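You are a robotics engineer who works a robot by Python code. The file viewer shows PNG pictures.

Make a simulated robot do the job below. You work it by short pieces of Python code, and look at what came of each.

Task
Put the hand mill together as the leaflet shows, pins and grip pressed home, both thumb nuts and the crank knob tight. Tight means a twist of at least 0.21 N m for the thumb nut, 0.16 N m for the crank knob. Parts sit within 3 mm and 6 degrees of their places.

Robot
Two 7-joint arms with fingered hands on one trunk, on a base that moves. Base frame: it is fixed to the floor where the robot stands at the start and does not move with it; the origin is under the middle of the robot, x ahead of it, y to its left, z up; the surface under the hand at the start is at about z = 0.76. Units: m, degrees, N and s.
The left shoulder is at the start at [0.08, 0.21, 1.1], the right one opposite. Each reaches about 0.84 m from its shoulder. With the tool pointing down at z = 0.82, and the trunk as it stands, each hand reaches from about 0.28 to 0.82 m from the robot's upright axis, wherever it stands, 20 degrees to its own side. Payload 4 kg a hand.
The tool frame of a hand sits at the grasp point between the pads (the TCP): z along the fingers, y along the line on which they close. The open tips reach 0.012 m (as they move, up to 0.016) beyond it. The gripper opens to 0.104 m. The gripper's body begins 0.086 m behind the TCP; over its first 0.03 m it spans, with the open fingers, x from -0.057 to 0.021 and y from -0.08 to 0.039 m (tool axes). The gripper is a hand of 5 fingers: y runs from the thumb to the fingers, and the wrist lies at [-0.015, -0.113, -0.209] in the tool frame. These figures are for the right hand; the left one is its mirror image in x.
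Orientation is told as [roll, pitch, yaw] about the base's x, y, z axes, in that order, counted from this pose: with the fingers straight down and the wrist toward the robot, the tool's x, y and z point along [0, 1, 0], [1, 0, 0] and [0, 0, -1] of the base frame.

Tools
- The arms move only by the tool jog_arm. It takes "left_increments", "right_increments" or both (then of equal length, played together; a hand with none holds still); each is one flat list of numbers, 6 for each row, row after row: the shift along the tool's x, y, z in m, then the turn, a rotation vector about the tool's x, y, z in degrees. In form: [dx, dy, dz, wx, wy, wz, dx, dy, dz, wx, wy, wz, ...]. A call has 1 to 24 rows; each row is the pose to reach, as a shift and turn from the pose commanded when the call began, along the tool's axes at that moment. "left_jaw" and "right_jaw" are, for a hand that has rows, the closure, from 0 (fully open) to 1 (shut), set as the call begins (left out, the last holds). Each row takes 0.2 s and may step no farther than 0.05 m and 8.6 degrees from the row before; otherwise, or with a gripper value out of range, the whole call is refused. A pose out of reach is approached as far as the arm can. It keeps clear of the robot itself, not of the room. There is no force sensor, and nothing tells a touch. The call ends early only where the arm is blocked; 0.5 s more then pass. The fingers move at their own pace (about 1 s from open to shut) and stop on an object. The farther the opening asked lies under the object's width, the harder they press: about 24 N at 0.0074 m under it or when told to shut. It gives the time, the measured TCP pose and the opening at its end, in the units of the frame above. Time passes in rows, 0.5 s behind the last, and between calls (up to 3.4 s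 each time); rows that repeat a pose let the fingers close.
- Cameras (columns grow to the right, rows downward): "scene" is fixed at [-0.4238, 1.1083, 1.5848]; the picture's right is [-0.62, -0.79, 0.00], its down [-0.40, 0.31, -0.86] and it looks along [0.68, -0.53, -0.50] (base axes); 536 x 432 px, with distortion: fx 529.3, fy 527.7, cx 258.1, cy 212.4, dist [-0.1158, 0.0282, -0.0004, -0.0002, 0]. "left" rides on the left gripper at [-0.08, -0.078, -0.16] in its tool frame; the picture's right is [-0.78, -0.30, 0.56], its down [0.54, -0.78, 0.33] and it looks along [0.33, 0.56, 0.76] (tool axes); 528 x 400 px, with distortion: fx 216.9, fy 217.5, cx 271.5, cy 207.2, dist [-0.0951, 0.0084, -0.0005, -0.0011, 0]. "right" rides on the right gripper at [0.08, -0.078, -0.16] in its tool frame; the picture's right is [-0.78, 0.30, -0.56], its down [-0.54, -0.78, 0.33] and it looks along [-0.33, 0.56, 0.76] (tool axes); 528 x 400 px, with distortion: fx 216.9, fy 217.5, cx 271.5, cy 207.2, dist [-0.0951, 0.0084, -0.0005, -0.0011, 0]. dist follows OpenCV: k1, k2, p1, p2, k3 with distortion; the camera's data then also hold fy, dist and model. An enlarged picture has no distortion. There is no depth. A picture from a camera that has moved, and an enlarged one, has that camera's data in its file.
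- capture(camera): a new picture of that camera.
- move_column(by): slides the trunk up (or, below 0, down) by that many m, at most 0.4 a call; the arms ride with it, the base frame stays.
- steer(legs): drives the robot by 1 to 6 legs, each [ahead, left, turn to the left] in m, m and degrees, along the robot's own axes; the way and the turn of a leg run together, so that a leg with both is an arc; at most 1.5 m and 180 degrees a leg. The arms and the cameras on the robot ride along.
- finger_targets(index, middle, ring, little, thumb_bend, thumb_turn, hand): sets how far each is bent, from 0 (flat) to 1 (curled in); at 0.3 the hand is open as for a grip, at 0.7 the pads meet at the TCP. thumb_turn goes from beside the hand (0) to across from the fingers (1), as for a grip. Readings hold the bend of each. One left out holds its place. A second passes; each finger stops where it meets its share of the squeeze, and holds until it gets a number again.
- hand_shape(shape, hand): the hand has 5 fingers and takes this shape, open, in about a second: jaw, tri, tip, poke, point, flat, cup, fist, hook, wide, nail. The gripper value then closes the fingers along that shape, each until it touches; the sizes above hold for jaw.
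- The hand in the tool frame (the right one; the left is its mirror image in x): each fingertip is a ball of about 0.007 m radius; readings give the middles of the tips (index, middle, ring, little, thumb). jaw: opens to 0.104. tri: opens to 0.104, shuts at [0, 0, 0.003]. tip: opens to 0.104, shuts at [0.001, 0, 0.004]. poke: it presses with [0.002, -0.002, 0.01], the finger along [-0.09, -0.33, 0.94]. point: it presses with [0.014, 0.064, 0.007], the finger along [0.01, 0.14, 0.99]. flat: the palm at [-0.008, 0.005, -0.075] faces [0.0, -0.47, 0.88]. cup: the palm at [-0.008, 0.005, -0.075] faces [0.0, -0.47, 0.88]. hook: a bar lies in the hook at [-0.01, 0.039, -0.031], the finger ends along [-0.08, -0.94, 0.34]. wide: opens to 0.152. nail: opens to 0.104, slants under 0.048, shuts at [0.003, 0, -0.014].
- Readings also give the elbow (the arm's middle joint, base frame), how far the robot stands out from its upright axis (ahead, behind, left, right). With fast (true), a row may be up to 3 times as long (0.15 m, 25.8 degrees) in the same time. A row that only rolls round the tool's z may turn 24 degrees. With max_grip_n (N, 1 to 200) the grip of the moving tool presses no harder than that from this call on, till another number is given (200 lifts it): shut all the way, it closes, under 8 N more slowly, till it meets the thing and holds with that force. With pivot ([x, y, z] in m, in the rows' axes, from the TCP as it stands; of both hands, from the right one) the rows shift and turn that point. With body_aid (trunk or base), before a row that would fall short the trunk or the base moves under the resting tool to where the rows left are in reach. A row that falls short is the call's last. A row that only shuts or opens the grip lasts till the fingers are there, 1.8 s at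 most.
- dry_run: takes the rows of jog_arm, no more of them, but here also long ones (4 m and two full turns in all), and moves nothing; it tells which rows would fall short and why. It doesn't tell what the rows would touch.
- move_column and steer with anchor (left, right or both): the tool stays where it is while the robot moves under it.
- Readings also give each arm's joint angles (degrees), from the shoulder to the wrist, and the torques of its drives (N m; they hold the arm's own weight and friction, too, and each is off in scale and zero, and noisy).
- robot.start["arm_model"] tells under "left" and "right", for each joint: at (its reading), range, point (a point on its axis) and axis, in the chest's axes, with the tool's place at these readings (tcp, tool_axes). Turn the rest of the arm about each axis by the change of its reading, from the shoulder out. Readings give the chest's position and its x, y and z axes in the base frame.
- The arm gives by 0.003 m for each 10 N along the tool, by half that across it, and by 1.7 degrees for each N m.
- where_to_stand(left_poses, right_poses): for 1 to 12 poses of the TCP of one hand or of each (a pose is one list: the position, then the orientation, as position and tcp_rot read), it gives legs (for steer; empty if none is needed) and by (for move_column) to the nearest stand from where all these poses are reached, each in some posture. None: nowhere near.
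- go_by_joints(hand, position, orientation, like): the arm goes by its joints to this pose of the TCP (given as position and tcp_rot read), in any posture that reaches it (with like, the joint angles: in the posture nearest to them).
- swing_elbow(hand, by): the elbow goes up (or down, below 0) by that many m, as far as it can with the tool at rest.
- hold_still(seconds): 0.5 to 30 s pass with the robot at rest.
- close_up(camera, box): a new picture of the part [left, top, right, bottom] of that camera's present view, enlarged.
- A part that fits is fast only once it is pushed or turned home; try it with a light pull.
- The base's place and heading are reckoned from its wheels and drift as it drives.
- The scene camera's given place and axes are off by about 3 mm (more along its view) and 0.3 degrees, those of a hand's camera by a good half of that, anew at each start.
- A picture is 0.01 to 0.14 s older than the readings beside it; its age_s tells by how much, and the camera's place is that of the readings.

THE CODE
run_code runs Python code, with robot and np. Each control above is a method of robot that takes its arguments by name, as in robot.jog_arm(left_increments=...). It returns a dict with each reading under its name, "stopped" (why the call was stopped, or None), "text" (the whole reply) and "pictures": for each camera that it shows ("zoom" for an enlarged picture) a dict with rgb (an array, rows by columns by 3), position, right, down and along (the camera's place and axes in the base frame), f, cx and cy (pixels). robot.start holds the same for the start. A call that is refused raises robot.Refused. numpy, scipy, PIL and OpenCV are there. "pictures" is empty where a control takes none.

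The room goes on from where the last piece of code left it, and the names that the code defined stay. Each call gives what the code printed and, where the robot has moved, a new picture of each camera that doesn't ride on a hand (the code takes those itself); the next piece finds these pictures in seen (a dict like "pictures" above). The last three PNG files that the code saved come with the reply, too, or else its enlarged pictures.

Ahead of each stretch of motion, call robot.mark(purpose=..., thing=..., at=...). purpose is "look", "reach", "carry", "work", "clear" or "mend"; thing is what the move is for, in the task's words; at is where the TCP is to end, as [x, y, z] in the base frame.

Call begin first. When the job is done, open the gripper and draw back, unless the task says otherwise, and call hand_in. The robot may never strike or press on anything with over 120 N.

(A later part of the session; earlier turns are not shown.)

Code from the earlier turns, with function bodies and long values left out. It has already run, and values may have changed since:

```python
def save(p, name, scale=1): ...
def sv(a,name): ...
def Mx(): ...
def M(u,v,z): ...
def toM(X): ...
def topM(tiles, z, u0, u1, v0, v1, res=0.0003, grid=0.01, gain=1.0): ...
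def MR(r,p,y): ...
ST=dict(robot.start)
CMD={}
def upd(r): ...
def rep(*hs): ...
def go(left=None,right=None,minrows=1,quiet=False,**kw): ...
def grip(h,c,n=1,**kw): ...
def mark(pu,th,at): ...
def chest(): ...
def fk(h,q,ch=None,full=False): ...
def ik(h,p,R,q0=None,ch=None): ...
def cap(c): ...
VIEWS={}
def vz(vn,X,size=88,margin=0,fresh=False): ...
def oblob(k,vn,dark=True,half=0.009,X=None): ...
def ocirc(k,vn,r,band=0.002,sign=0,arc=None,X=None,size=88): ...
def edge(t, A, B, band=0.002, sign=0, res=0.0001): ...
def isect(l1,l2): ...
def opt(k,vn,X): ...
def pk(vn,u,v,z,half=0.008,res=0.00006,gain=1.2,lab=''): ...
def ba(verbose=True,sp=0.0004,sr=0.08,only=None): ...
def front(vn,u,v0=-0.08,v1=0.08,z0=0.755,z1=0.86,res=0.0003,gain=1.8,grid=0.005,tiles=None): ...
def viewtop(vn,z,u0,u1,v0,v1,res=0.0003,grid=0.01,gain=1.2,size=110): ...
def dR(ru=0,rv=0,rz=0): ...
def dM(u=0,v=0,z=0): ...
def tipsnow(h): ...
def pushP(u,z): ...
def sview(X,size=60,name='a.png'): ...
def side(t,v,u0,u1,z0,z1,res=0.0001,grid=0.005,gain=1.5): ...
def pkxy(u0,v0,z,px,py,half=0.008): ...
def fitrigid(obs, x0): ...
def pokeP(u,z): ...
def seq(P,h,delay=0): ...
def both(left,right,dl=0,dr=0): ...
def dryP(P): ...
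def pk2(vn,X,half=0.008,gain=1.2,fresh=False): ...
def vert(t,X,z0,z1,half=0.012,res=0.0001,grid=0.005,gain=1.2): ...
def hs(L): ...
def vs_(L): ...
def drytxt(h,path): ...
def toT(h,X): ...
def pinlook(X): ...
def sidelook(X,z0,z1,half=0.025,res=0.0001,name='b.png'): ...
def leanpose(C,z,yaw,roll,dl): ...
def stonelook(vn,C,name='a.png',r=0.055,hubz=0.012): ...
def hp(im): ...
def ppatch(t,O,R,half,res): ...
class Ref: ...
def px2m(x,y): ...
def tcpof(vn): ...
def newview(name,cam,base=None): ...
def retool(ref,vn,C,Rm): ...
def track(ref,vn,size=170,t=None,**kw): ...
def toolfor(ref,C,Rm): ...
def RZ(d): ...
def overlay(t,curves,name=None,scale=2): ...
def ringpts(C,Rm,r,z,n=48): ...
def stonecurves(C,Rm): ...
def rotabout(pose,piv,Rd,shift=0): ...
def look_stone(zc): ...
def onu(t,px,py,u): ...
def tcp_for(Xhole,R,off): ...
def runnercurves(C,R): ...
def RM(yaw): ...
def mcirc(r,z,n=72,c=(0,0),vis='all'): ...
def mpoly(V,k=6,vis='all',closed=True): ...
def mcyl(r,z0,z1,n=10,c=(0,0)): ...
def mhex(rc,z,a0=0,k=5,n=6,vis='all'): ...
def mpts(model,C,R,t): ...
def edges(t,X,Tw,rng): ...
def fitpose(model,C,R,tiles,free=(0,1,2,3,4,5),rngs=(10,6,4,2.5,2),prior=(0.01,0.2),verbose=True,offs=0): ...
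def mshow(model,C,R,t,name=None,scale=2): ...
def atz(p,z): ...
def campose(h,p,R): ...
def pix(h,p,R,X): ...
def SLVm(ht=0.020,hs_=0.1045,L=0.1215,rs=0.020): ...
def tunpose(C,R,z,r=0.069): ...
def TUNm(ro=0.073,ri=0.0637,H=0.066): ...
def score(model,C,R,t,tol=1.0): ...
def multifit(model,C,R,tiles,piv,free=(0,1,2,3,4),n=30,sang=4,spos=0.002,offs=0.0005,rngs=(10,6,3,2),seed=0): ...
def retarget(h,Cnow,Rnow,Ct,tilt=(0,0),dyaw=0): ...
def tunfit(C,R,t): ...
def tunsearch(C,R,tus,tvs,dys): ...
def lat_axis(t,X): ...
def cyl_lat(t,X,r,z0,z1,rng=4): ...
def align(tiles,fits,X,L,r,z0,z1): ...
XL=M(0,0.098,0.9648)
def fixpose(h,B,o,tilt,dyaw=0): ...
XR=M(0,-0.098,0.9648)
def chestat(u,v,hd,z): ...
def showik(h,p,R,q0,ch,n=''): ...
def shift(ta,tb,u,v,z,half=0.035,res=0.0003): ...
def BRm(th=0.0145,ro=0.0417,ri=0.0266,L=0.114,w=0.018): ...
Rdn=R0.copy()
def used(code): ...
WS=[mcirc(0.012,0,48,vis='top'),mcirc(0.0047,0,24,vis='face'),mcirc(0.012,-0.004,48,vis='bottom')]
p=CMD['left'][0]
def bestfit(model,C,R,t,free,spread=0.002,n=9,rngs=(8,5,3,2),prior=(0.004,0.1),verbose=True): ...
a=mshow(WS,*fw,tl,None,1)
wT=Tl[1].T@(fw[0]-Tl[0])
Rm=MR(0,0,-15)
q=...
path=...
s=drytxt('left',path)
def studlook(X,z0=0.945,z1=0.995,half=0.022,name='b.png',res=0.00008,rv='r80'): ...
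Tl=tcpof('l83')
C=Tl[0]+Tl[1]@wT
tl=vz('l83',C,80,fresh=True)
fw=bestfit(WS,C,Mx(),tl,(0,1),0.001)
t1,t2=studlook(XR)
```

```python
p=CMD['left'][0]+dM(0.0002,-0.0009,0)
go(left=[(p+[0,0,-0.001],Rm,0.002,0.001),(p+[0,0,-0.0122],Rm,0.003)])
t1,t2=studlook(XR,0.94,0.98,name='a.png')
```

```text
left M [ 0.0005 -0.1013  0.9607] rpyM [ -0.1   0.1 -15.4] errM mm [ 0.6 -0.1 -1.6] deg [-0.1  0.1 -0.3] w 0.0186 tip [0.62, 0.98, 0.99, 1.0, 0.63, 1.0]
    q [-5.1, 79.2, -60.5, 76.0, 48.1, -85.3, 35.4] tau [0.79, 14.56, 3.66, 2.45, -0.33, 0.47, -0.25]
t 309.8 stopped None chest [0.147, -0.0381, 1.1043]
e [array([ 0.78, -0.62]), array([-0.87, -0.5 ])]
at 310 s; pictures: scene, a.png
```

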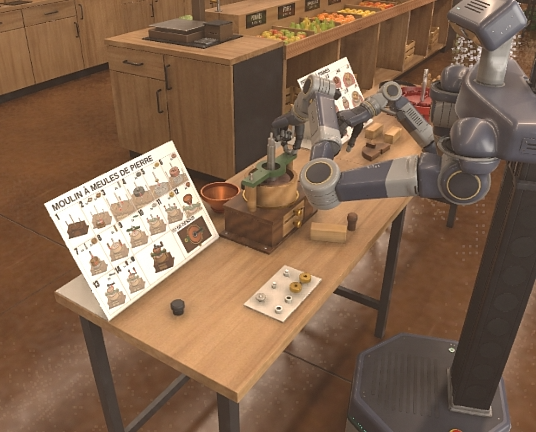

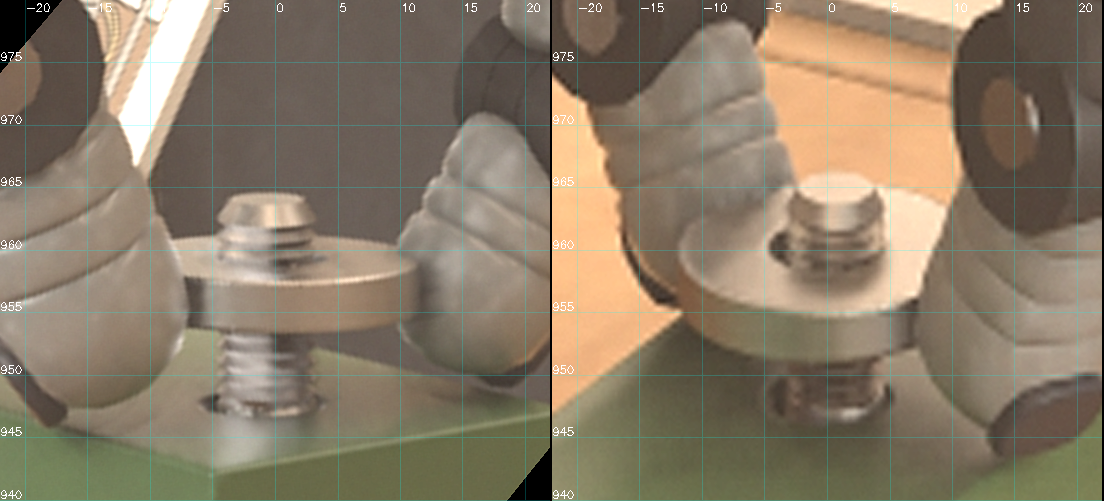

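```python
mark('clear','first steel washer',M(-0.125,-0.085,0.995))
grip('left',0.62,max_grip_n=200)
t1,t2=studlook(XR,0.94,0.98,name='b.png')
mark('reach','second steel washer',M(-0.170,0.314,0.779))
p=CMD['left'][0]
path=[(p+[0,0,0.032],Rm,0.02,0.012),(M(-0.125,-0.085,0.995),Rm,0.04,0.04),(M(-0.168,0.22,0.90),Rdn,0.045,0.05),(M(-0.1698,0.3138,0.815),Rdn,0.035,0.02),(M(-0.1698,0.3138,0.7787),Rdn,0.012)]
s=drytxt('left',path); print(s)
go(left=path)
newview('l84','left'); Tl=tcpof('l84'); print(toM(Tl[0]))
tl=vz('l84',M(-0.171,0.3145,0.7775),80,fresh=True); fw=bestfit(WS,M(-0.1718,0.314,0.778),Mx(),tl,(0,1)); print('tool',Tl[1].T@(fw[0]-Tl[0]))
t2=vz('r80',M(-0.171,0.3145,0.78),40,fresh=True)
sv(hs([mshow(WS,*fw,tl,None,1),vert(t2,M(-0.171,0.3145,0),0.76,0.81,0.035,0.000125,0.005,1.4)]),'a.png')
```

```text
left M [ 0.0005 -0.1014  0.9609] rpyM [ -0.1   0.1 -15.4] errM mm [ 0.6 -0.2 -1.4] deg [-0.1  0.1 -0.3] w 0.0373 tip [0.54, 0.93, 0.96, 0.97, 0.56, 1.0]
    q [-5.1, 79.2, -60.4, 76.0, 48.1, -85.3, 35.4] tau [0.55, 14.77, 3.97, 2.4, -0.28, 0.34, -0.28]
t 311.2 stopped None chest [0.147, -0.0382, 1.1043]
    tips [[0.0001, 0.0265, 0.0037], [0.0085, -0.0032, -0.0481], [0.0249, -0.0076, -0.0572], [0.0376, -0.008, -0.0629], [0.0001, -0.0281, 0.0033]]
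e [array([ 0.78, -0.62]), array([-0.87, -0.5 ])]
every row is in reach
left M [-0.17    0.3165  0.7786] rpyM [-0.1  0.1 -0.1] errM mm [-0.2  2.7 -0.1] deg [-0.1  0.1 -0.1] w 0.0374 tip [0.54, 0.93, 0.95, 0.96, 0.56, 1.0]
    q [74.8, 42.1, -70.8, 97.9, 50.3, -72.8, -12.8] tau [0.33, 9.53, 3.18, 5.07, 0.37, 0.49, -0.3]
t 316.0 stopped None chest [0.1452, -0.0372, 1.1055]
[-0.17    0.3142  0.7786]
fit C [-0.1715  0.3131  0.778 ] tilt(u,v)deg [0. 0.] yaw 0.0 inl [0.6]
tool [-0.0011 -0.0015  0.0006]
at 316 s; pictures: scene, b.png, a.png
```

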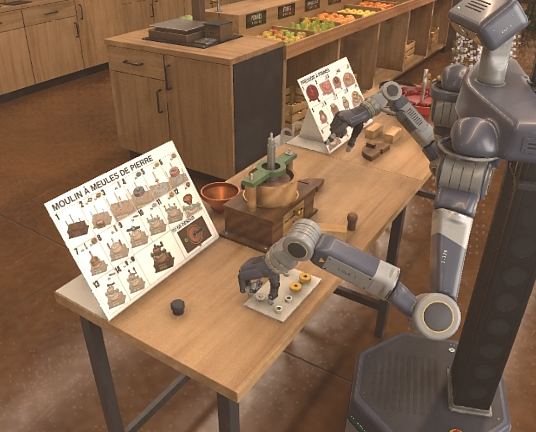

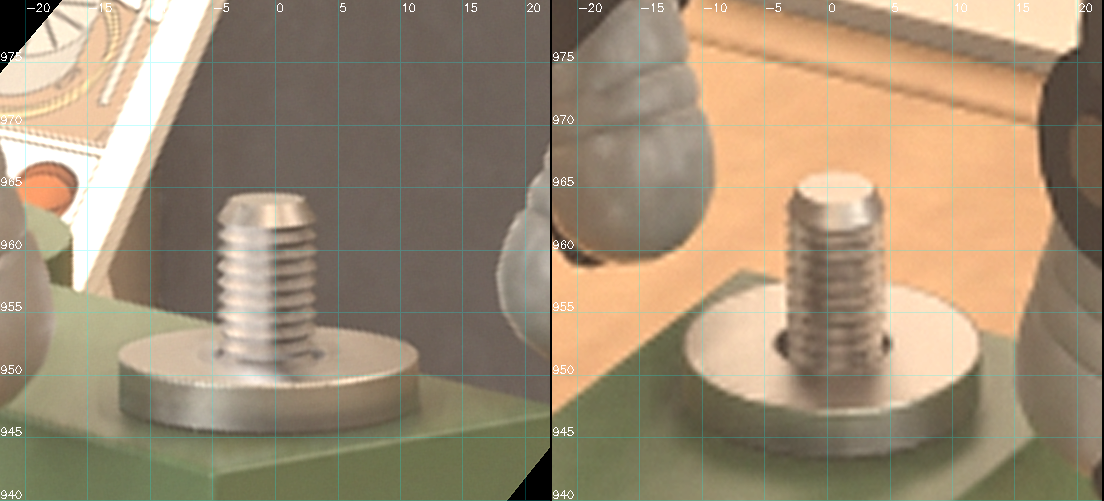

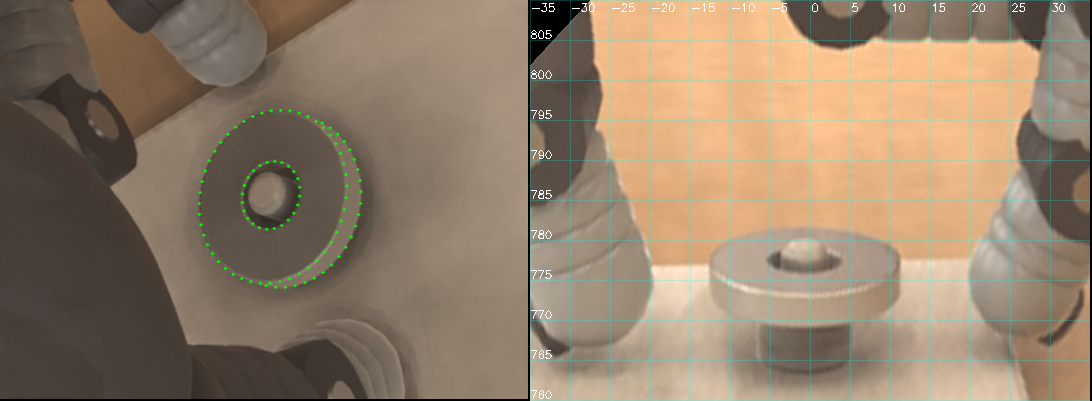

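```python
go(left=[(CMD['left'][0]+dM(0,-0.0016,0),Rdn,0.004)],left_jaw=1.0,max_grip_n=6,minrows=1,quiet=True)
grip('left',1.0,max_grip_n=6)
newview('l85','left'); Tl=tcpof('l85')
tl=vz('l85',M(-0.171,0.3145,0.7775),80,fresh=True); fw=bestfit(WS,M(-0.1718,0.314,0.778),Mx(),tl,(0,1)); wT=Tl[1].T@(fw[0]-Tl[0]); print('tool',wT); mshow(WS,*fw,tl,'a.png',1)
```

```text
left M [-0.1706  0.3135  0.7791] rpyM [-0.1  0.1 -0.1] errM mm [-0.8  1.3  0.4] deg [-0.1  0.1 -0.1] w 0.018 tip [0.64, 0.95, 0.97, 0.99, 0.62, 1.0]
    q [74.9, 41.9, -71.0, 98.3, 50.0, -72.9, -12.5] tau [1.34, 9.22, 2.85, 5.31, 0.34, 0.47, -0.27]
t 317.4 stopped None chest [0.1452, -0.0372, 1.1055]
    tips [[-0.0001, 0.0145, 0.0039], [0.0084, -0.0034, -0.051], [0.0248, -0.0071, -0.0597], [0.0366, -0.0077, -0.0648], [0.0002, -0.0181, 0.0031]]
fit C [-0.1728  0.3146  0.778 ] tilt(u,v)deg [0. 0.] yaw 0.0 inl [0.5]
tool [ 0.0023 -0.0025 -0.0005]
at 317 s; pictures: scene, a.png
```

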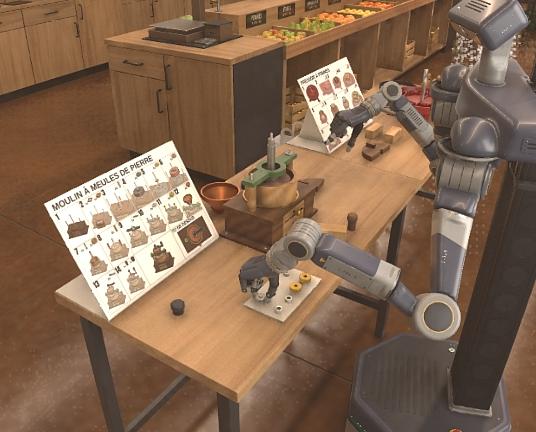

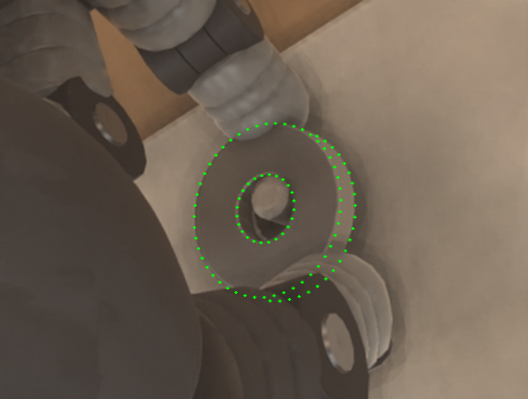

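```python
mark('carry','second steel washer',M(0,0.098,0.96))
p=CMD['left'][0]; wT=np.array([0.0025,-0.002,0.0])
path=[(p+[0,0,0.012],Rdn,0.005,0.004),(M(-0.155,0.28,0.90),Rdn,0.035,0.05),(tcp_for(M(-0.03,0.125,0.99),Rdn,wT),Rdn,0.035,0.02),(tcp_for(M(0,0.098,0.983),Rdn,wT),Rdn,0.015,0.004),(tcp_for(M(0,0.098,0.976),Rdn,wT),Rdn,0.008)]
s=drytxt('left',path); print(s)
go(left=path)
newview('l86','left'); Tl=tcpof('l86'); C=Tl[0]+Tl[1]@wT; print(toM(C))
tl=vz('l86',C,80,fresh=True); fw=bestfit(WS,C,Mx(),tl,(0,1),0.0015); overlay(tl,[fw[0]+mpts(WS,*fw,tl)[0]@fw[1].T,ringpts(XL,Mx(),0.0028,0,16)],'a.png')
t1,t2=studlook(XL)
```

```text
every row is in reach
left M [0.0009 0.096  0.9777] rpyM [ 0.1  0.  -0.1] errM mm [-1.1  0.5  1.7] deg [ 0.1 -0.  -0.1] w 0.0 tip [0.7, 1.0, 1.0, 1.0, 0.7, 1.0]
    q [19.7, 78.4, -58.4, 83.6, 51.4, -88.2, 31.6] tau [0.98, 13.75, 4.04, 2.8, -0.25, 0.36, -0.32]
t 322.0 stopped None chest [0.1462, -0.0367, 1.1061]
[-0.0001  0.098   0.9759]
fit C [-0.0002  0.0965  0.9759] tilt(u,v)deg [0. 0.] yaw 0.0 inl [0.23]
e [array([ 0.91, -0.42]), array([-0.83, -0.56])]
at 322 s; pictures: scene, a.png, b.png
```

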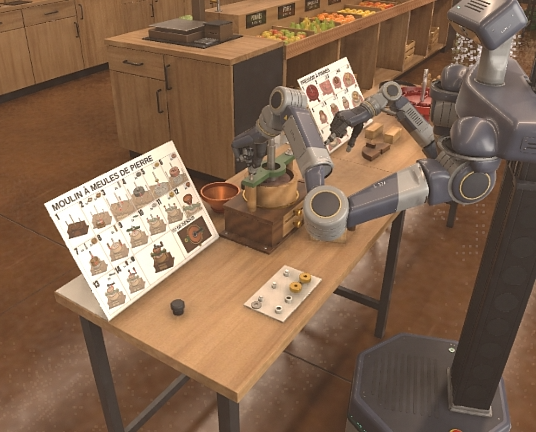

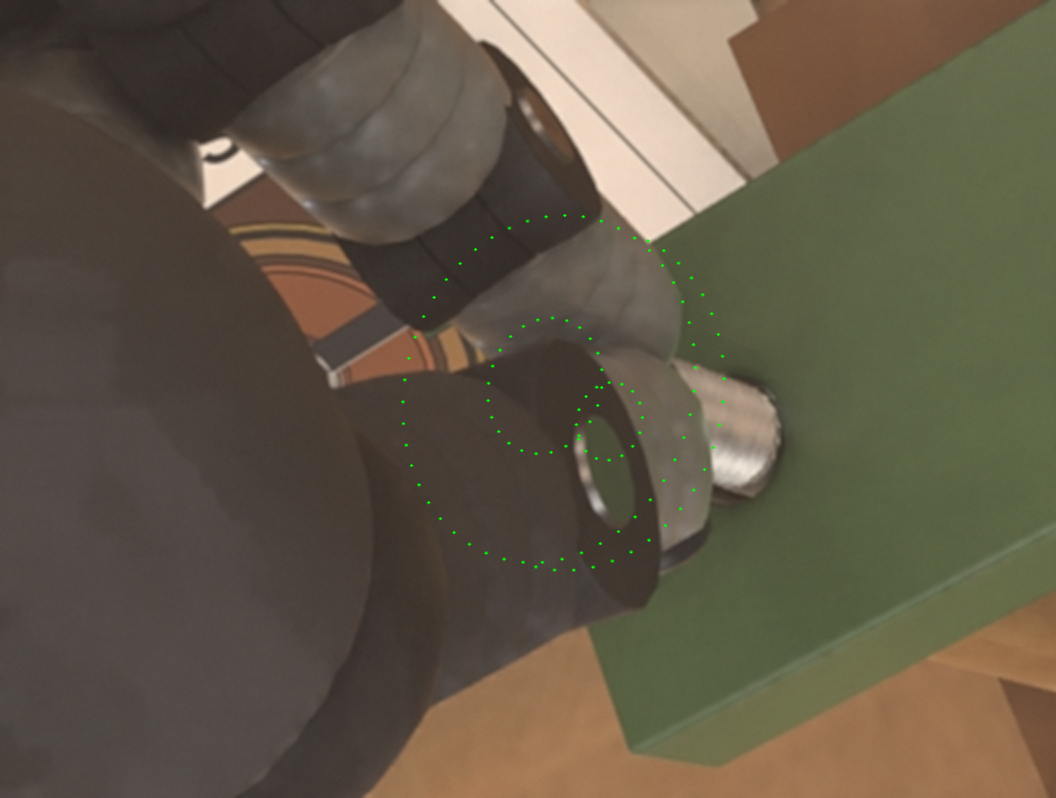

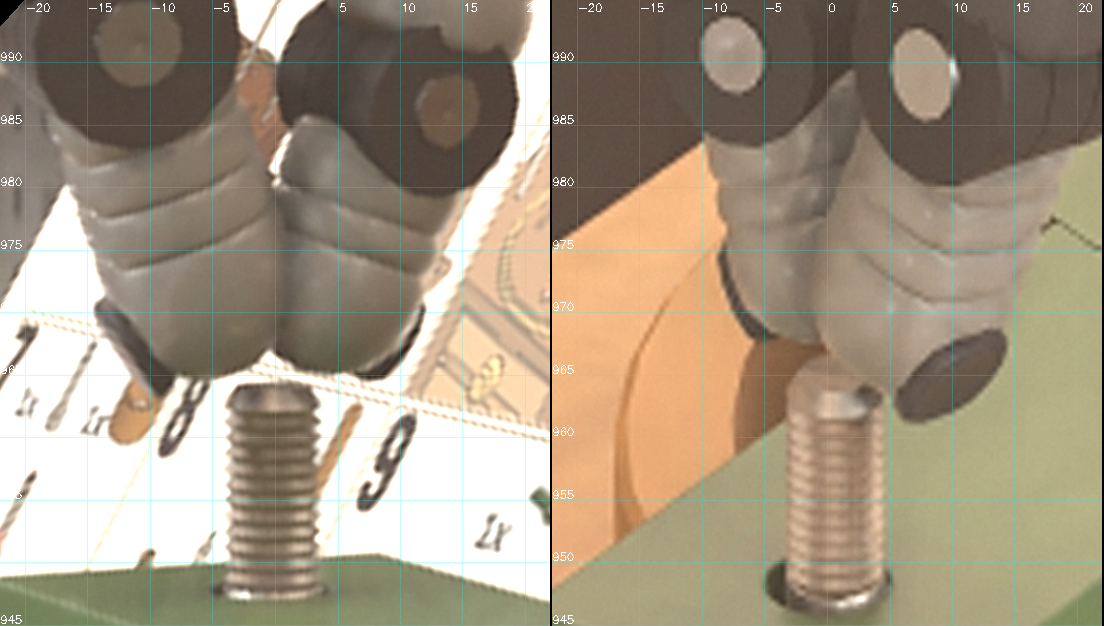

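```python
ts=sview(M(-0.178,0.33,0.768),40,None); t2=vz('r80',M(-0.178,0.33,0.768),40,fresh=True)
sv(hs([ts['rgb'],t2['rgb']]).astype(np.uint8),'a.png')
sv(topM([ts],0.769,-0.23,-0.14,0.28,0.38,0.00012,0.005,1.2),'b.png')
```

```text
at 322 s; pictures: a.png, b.png
```

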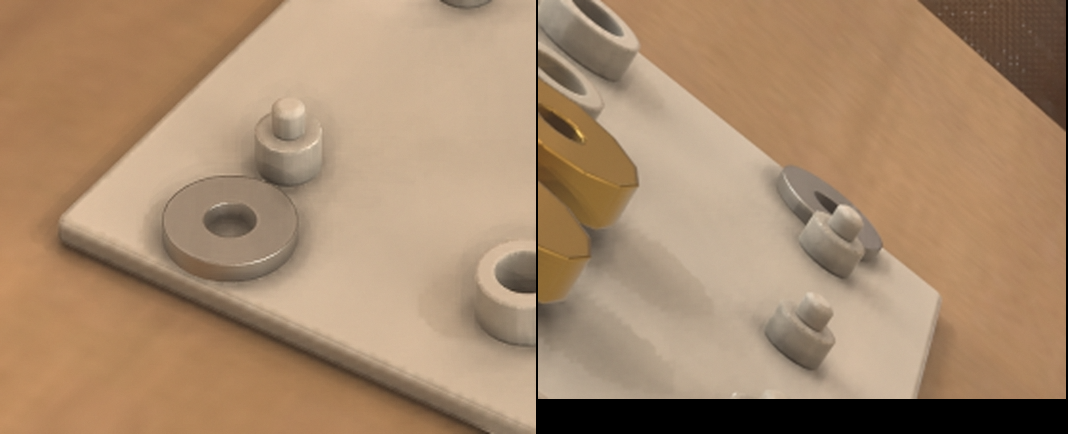

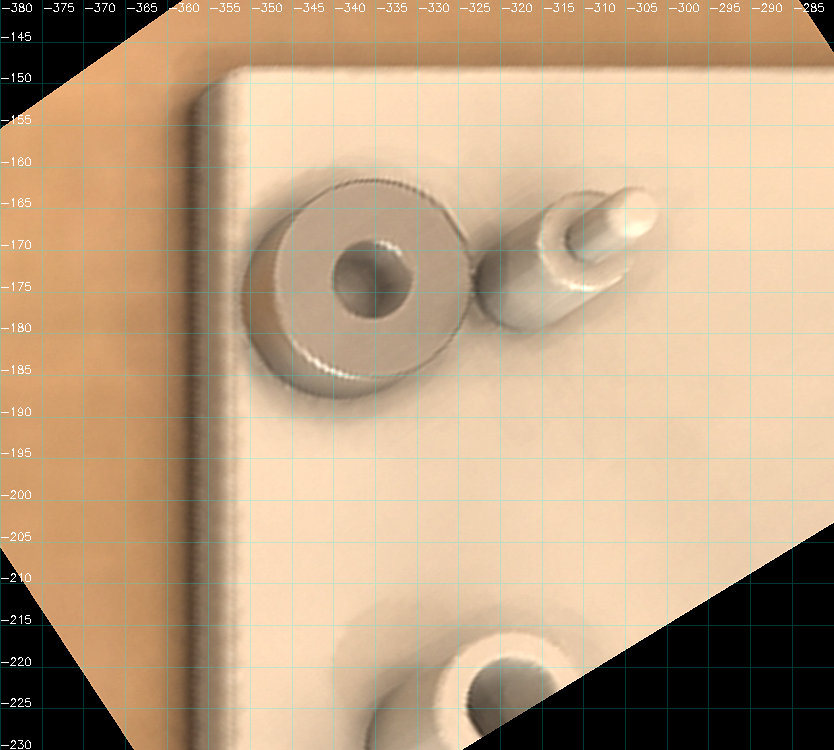

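```python
W2=M(-0.1735,0.3353,0.769)
mark('mend','second steel washer',W2)
p=CMD['left'][0]
path=[(p+[0,0,0.02],Rdn,0.02,0.01),(M(-0.06,0.17,0.98),Rdn,0.04,0.04),(M(-0.16,0.31,0.87),Rdn,0.04,0.04),(M(-0.1728,0.334,0.80),Rdn,0.03)]
go(left=path,left_jaw=0.6,max_grip_n=200)
r=robot.hand_shape(shape='nail',hand='left'); upd(r); print(ST['left_fingertips'],ST['left_width'])
grip('left',0.66)
newview('l87','left'); Tl=tcpof('l87'); print(toM(Tl[0]))
tl=vz('l87',W2,80,fresh=True); fw=bestfit(WS,W2,Mx(),tl,(0,1)); print('tool',Tl[1].T@(fw[0]-Tl[0]))
t2=vz('r80',atz(W2,0.79),40,fresh=True)
sv(hs([mshow(WS,*fw,tl,None,1),vert(t2,W2,0.76,0.83,0.04,0.000125,0.005,1.4)]),'a.png')
```

```text
left M [-0.1745  0.3351  0.8009] rpyM [ 0.1  0.  -0.1] errM mm [-1.7  1.1  0.9] deg [ 0.1 -0.  -0.1] w 0.0407 tip [0.53, 0.93, 0.95, 0.96, 0.54, 1.0]
    q [74.4, 45.4, -67.1, 97.2, 53.8, -75.3, -14.3] tau [1.06, 10.14, 3.16, 5.16, 0.37, 0.44, -0.26]
t 325.3 stopped None chest [0.1454, -0.0363, 1.1047]
[[0.0003, 0.0576, 0.0026], [0.0089, -0.004, -0.0469], [0.0248, -0.0074, -0.0551], [0.0371, -0.0078, -0.0613], [0.0003, -0.0594, 0.0018]] 0.0973
left M [-0.1744  0.335   0.801 ] rpyM [ 0.1  0.  -0.1] errM mm [-1.6  1.   1. ] deg [ 0.1 -0.  -0.1] w 0.036 nail [0.68, 0.93, 0.95, 0.96, 0.47, 1.0]
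    q [74.4, 45.4, -67.1, 97.2, 53.8, -75.3, -14.3] tau [0.57, 9.71, 3.24, 4.6, 0.38, 0.43, -0.3]
t 328.2 stopped None chest [0.1454, -0.0363, 1.1047]
    tips [[-0.0023, 0.0241, -0.0136], [0.0089, -0.004, -0.0469], [0.0248, -0.0074, -0.0551], [0.0356, -0.008, -0.062], [-0.0016, -0.0264, -0.0159]]
[-0.1727  0.3331  0.8003]
fit C [-0.1719  0.3343  0.769 ] tilt(u,v)deg [0. 0.] yaw 0.0 inl [0.48]
tool [0.0013 0.0007 0.0313]
at 328 s; pictures: scene, a.png
```

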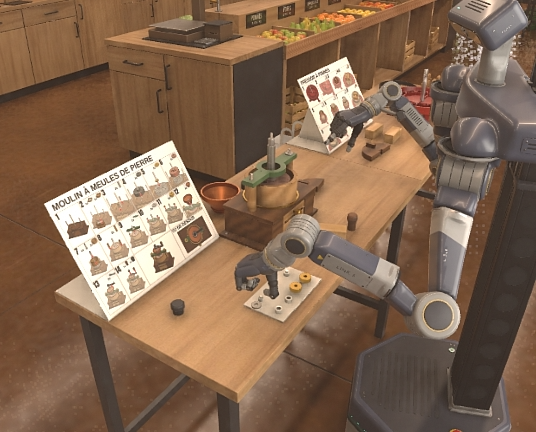

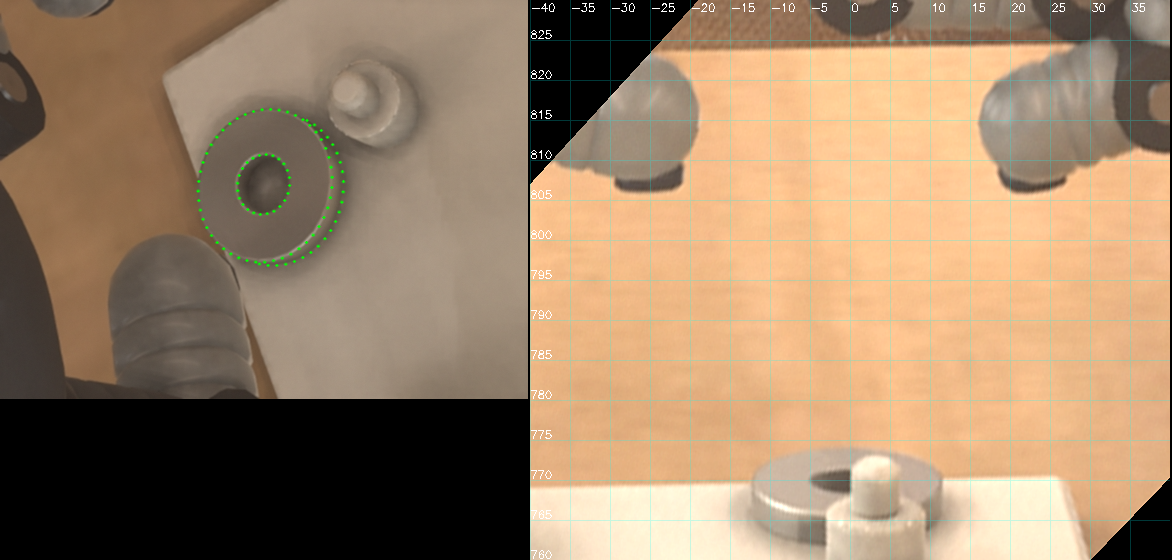

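```python
t2=vz('r80',atz(W2,0.80),70,fresh=True); sv(vert(t2,W2,0.755,0.87,0.08,0.00016,0.01,1.4),'a.png')
t=vz('l87',M(-0.2,0.32,0.77),130,fresh=True); sv(topM([t],0.772,-0.25,-0.14,0.27,0.37,0.00014,0.01,1.2),'b.png')
```

```text
at 328 s; pictures: a.png, b.png
```

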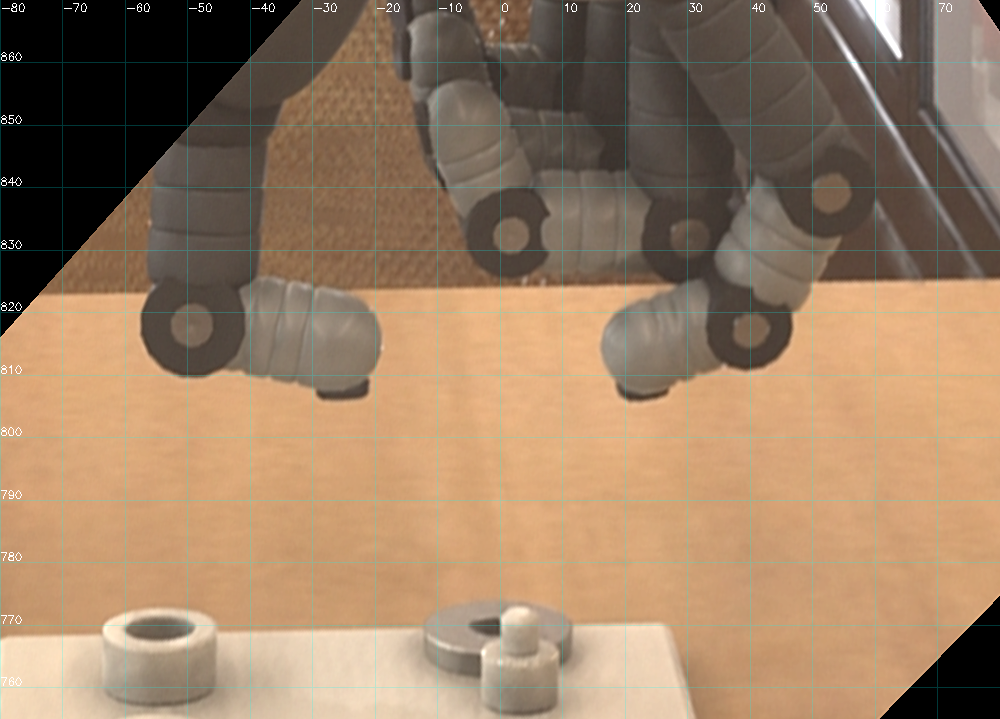

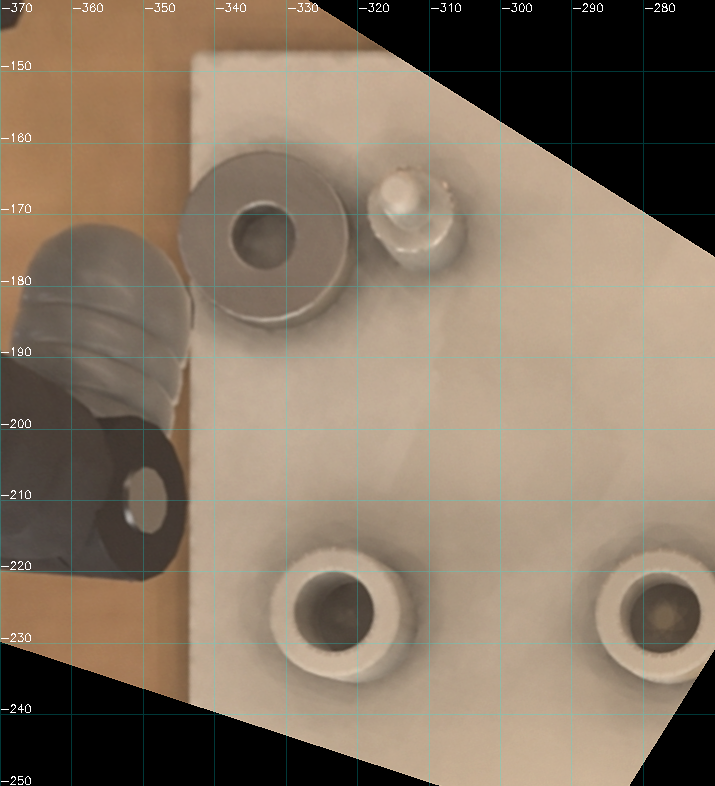

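```python
Rn=MR(0,0,-16); pn=M(-0.1702,0.3362,0.763)
go(left=[(atz(pn,0.782),Rn,0.02,0.005),(pn,Rn,0.008)])
newview('l88','left'); Tl=tcpof('l88'); print(toM(Tl[0]),ST['left_fingertips'])
tl=vz('l88',W2,110,fresh=True); fw=bestfit(WS,M(-0.1719,0.3343,0.769),Mx(),tl,(0,1)); print('tool',Tl[1].T@(fw[0]-Tl[0]))
t2=vz('r80',atz(W2,0.78),40,fresh=True); ts=sview(W2,35,None)
sv(hs([mshow(WS,*fw,tl,None,1),vert(t2,W2,0.755,0.80,0.04,0.000125,0.005,1.4)]),'a.png'); save(ts,'b.png',2)
```

```text
left M [-0.1698  0.3358  0.7635] rpyM [ -0.    0.3 -15.8] errM mm [ 0.4 -0.4  0.5] deg [0.1 0.3 0.2] w 0.0361 nail [0.68, 0.93, 0.95, 0.96, 0.46, 1.0]
    q [73.0, 46.1, -68.4, 86.9, 64.7, -73.0, -36.1] tau [1.38, 9.93, 3.17, 5.51, 0.59, 0.35, -0.3]
t 330.2 stopped None chest [0.1454, -0.0362, 1.1046]
[-0.1697  0.3362  0.7626] [[-0.0018, 0.0246, -0.014], [0.0089, -0.004, -0.0469], [0.0248, -0.0074, -0.0551], [0.0356, -0.008, -0.062], [-0.0016, -0.0264, -0.0159]]
fit C [-0.172   0.3365  0.769 ] tilt(u,v)deg [0. 0.] yaw 0.0 inl [0.42]
tool [-0.0005 -0.0023 -0.0063]
at 330 s; pictures: scene, a.png, b.png
```

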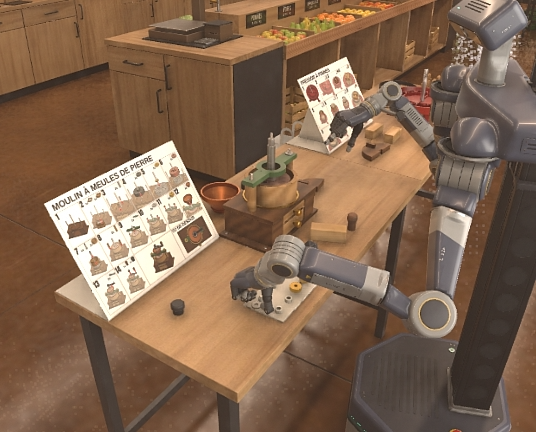

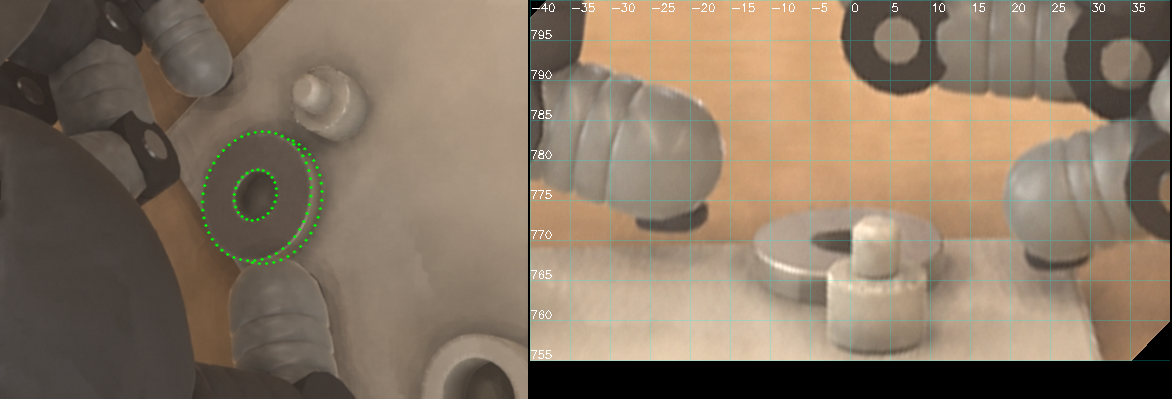

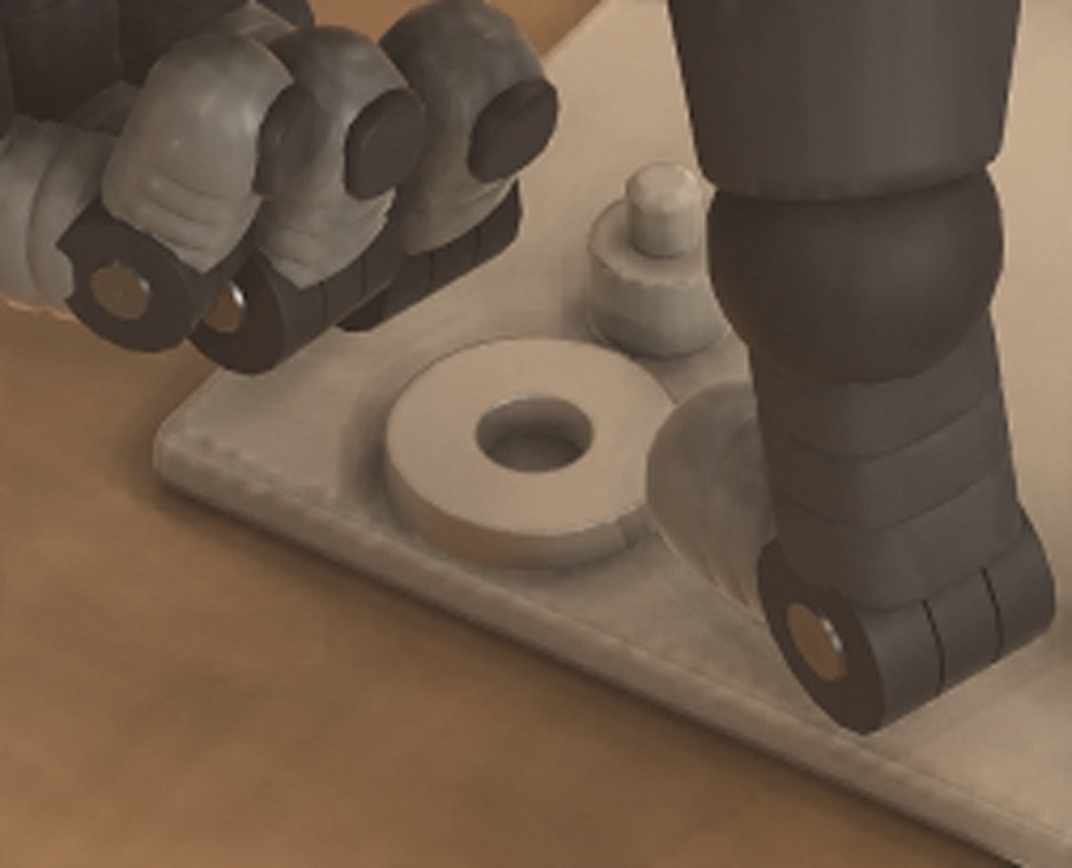

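```python
def ballcurves(h,T,t,idx=(0,4),r=0.007,tips=None):
    out=[]
    for i in idx:
        X=T[0]+T[1]@np.array((tips or ST[h+'_fingertips'])[i]); d=X-t['position']; d/=np.linalg.norm(d); a=np.cross(d,[0,0,1.]); a/=np.linalg.norm(a)
        out.append(ringpts(X,np.c_[a,np.cross(d,a),d],r,0,28))
    return out
overlay(tl,ballcurves('left',Tl,tl),'a.png',2)
t=VIEWS['l85']['tiles'][-1]; overlay(t,ballcurves('left',tcpof('l85'),t,tips=[[-0.0001, 0.0145, 0.0039],0,0,0,[0.0002, -0.0181, 0.0031]]),'b.png',2)
```

```text
at 330 s; pictures: a.png, b.png
```

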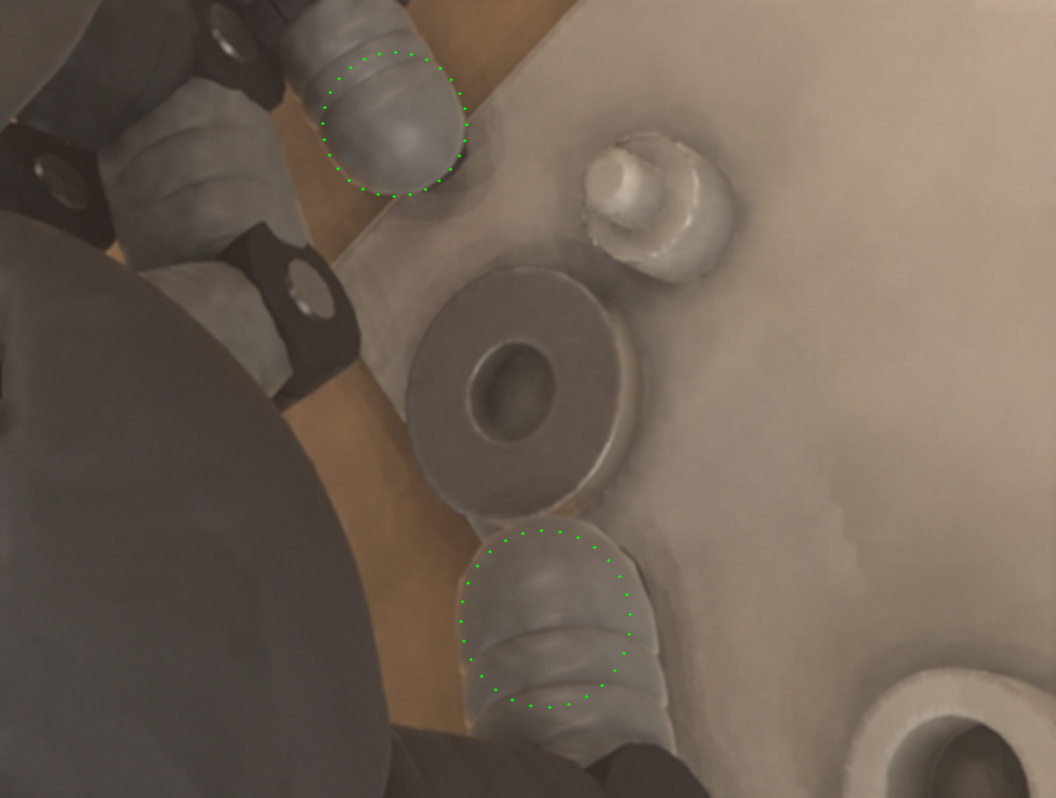

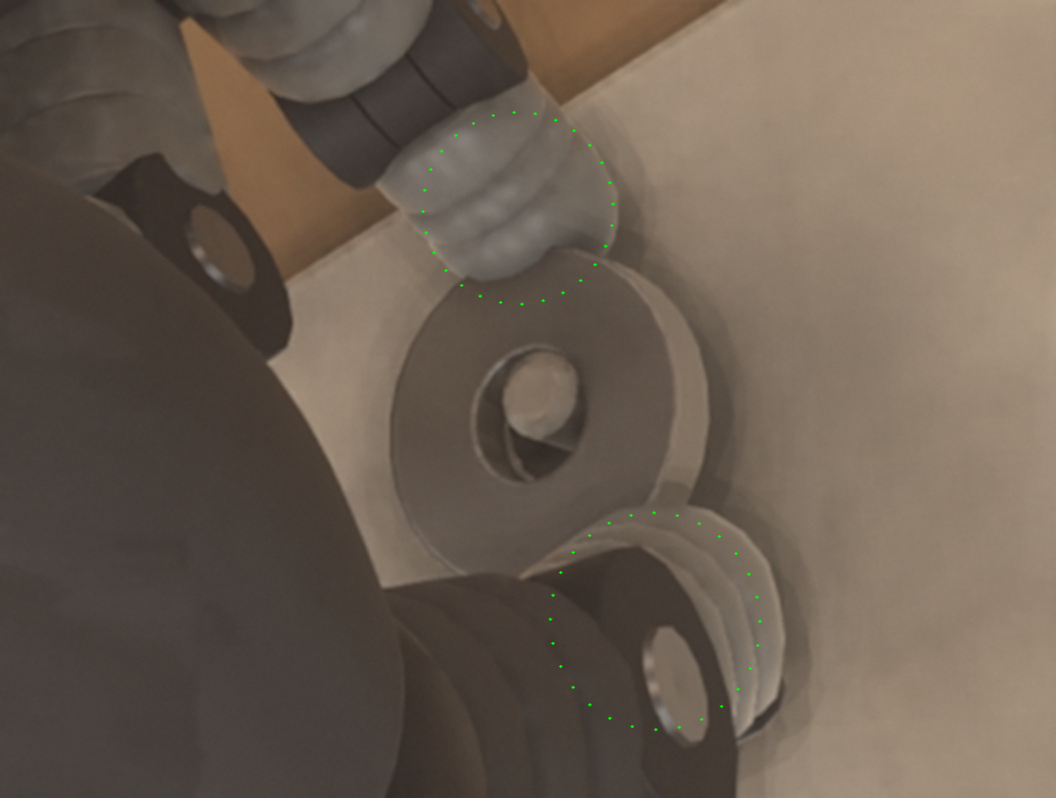

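```python
pn2=CMD['left'][0]+Rn@np.array([0.0019,-0.001,0.0])
go(left=[(pn2+[0,0,-0.0015],Rn,0.003,0.001),(pn2+[0,0,-0.0052],Rn,0.003)])
newview('l89','left'); Tl=tcpof('l89'); tl=vz('l89',W2,110,fresh=True); fw=bestfit(WS,M(-0.1719,0.3353,0.769),Mx(),tl,(0,1)); print('tool',Tl[1].T@(fw[0]-Tl[0]),ST['left_fingertips'])
t2=vz('r80',atz(W2,0.78),40,fresh=True)
sv(hs([mshow(WS,*fw,tl,None,1),vert(t2,W2,0.755,0.80,0.04,0.000125,0.005,1.4)]),'a.png')
```

```text
left M [-0.1715  0.3384  0.7582] rpyM [ -0.    0.3 -15.8] errM mm [-0.9  0.1  0.4] deg [0.1 0.3 0.2] w 0.0361 nail [0.68, 0.93, 0.95, 0.96, 0.46, 1.0]
    q [73.0, 45.7, -68.4, 86.1, 64.6, -72.5, -37.0] tau [1.02, 9.45, 2.96, 4.64, 0.59, 0.24, -0.27]
t 331.1 stopped None chest [0.1453, -0.0364, 1.1046]
fit C [-0.1738  0.3354  0.769 ] tilt(u,v)deg [0. 0.] yaw 0.0 inl [0.51]
tool [-0.0033 -0.0022 -0.0121] [[-0.0018, 0.0246, -0.014], [0.0089, -0.004, -0.0469], [0.0248, -0.0074, -0.0551], [0.0356, -0.008, -0.062], [-0.0016, -0.0264, -0.0159]]
at 331 s; pictures: scene, a.png
```

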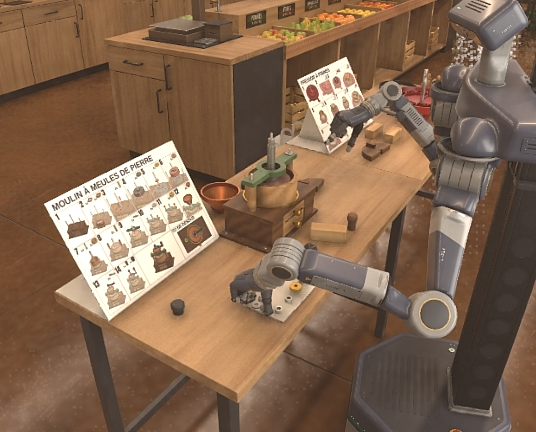

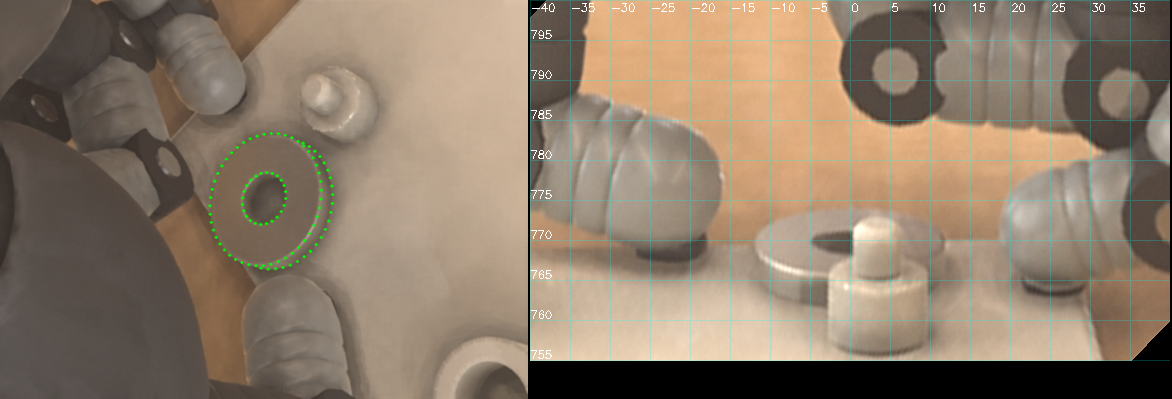

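```python
grip('left',1.0,max_grip_n=5)
newview('l90','left'); Tl=tcpof('l90'); tl=vz('l90',W2,110,fresh=True); a=tl['rgb']
t2=vz('r80',atz(W2,0.78),40,fresh=True); b=vert(t2,W2,0.755,0.80,0.04,0.000125,0.005,1.4)
sv(hs([a,b]).astype(np.uint8),'a.png')
```

```text
left M [-0.172   0.3385  0.7584] rpyM [ -0.    0.3 -15.8] errM mm [-1.4  0.2  0.6] deg [0.1 0.3 0.2] w 0.018 nail [0.73, 0.95, 0.97, 0.98, 0.5, 1.0]
    q [73.0, 45.8, -68.4, 86.1, 64.6, -72.6, -37.0] tau [0.34, 10.25, 2.92, 4.43, 0.62, 0.15, -0.26]
t 332.6 stopped None chest [0.1452, -0.0365, 1.1046]
    tips [[-0.0037, 0.0156, -0.0136], [0.0091, -0.004, -0.0503], [0.0247, -0.0073, -0.0592], [0.0355, -0.0085, -0.065], [-0.0029, -0.018, -0.0152]]
at 333 s; pictures: scene, a.png
```

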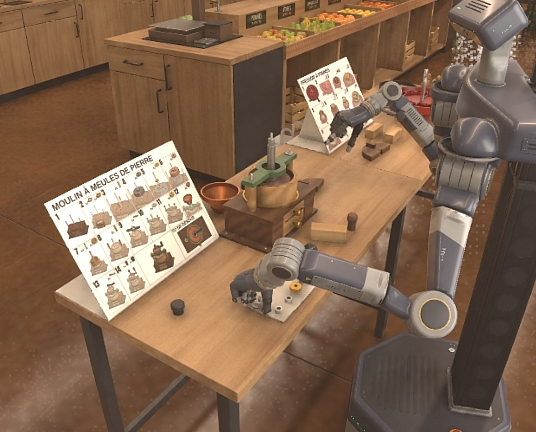

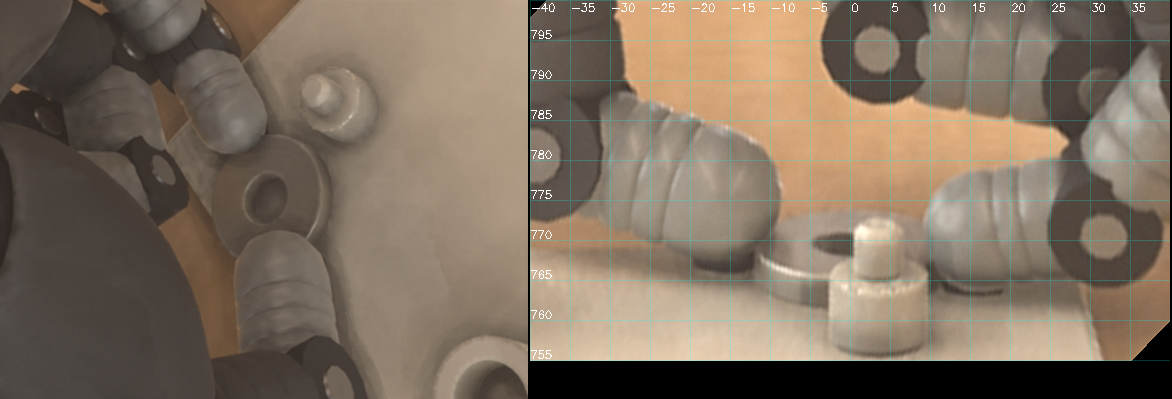

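```python
p=CMD['left'][0]
go(left=[(p+[0,0,0.025],Rn,0.006)])
newview('l91','left'); Tl=tcpof('l91'); C=Tl[0]+Tl[1]@np.array([-0.003,-0.002,-0.0105]); tl=vz('l91',C,90,fresh=True); print(ST['left_fingertips'])
fw=bestfit(WS,C,Mx(),tl,(0,1)); wT=Tl[1].T@(fw[0]-Tl[0]); print('tool',wT)
t2=vz('r80',atz(W2,0.80),40,fresh=True); b=vert(t2,W2,0.775,0.82,0.04,0.000125,0.005,1.4)
sv(hs([mshow(WS,*fw,tl,None,1),b]).astype(np.uint8),'a.png')
```

```text
left M [-0.1714  0.3384  0.7832] rpyM [ -0.    0.3 -15.8] errM mm [-0.8  0.1  0.4] deg [0.1 0.3 0.2] w 0.017 nail [0.73, 0.99, 1.0, 1.0, 0.5, 1.0]
    q [72.4, 47.9, -66.6, 88.2, 65.7, -75.3, -34.5] tau [0.83, 11.07, 3.61, 4.75, 0.66, 0.36, -0.32]
t 334.0 stopped None chest [0.1454, -0.0362, 1.1046]
[[-0.0034, 0.0157, -0.0139], [0.0091, -0.0024, -0.0564], [0.0246, -0.0063, -0.0633], [0.0372, -0.0057, -0.069], [-0.0029, -0.018, -0.0152]]
fit C [-0.1727  0.3343  0.7926] tilt(u,v)deg [0. 0.] yaw 0.0 inl [0.47]
tool [-0.0035 -0.0015 -0.0105]
at 334 s; pictures: scene, a.png
```

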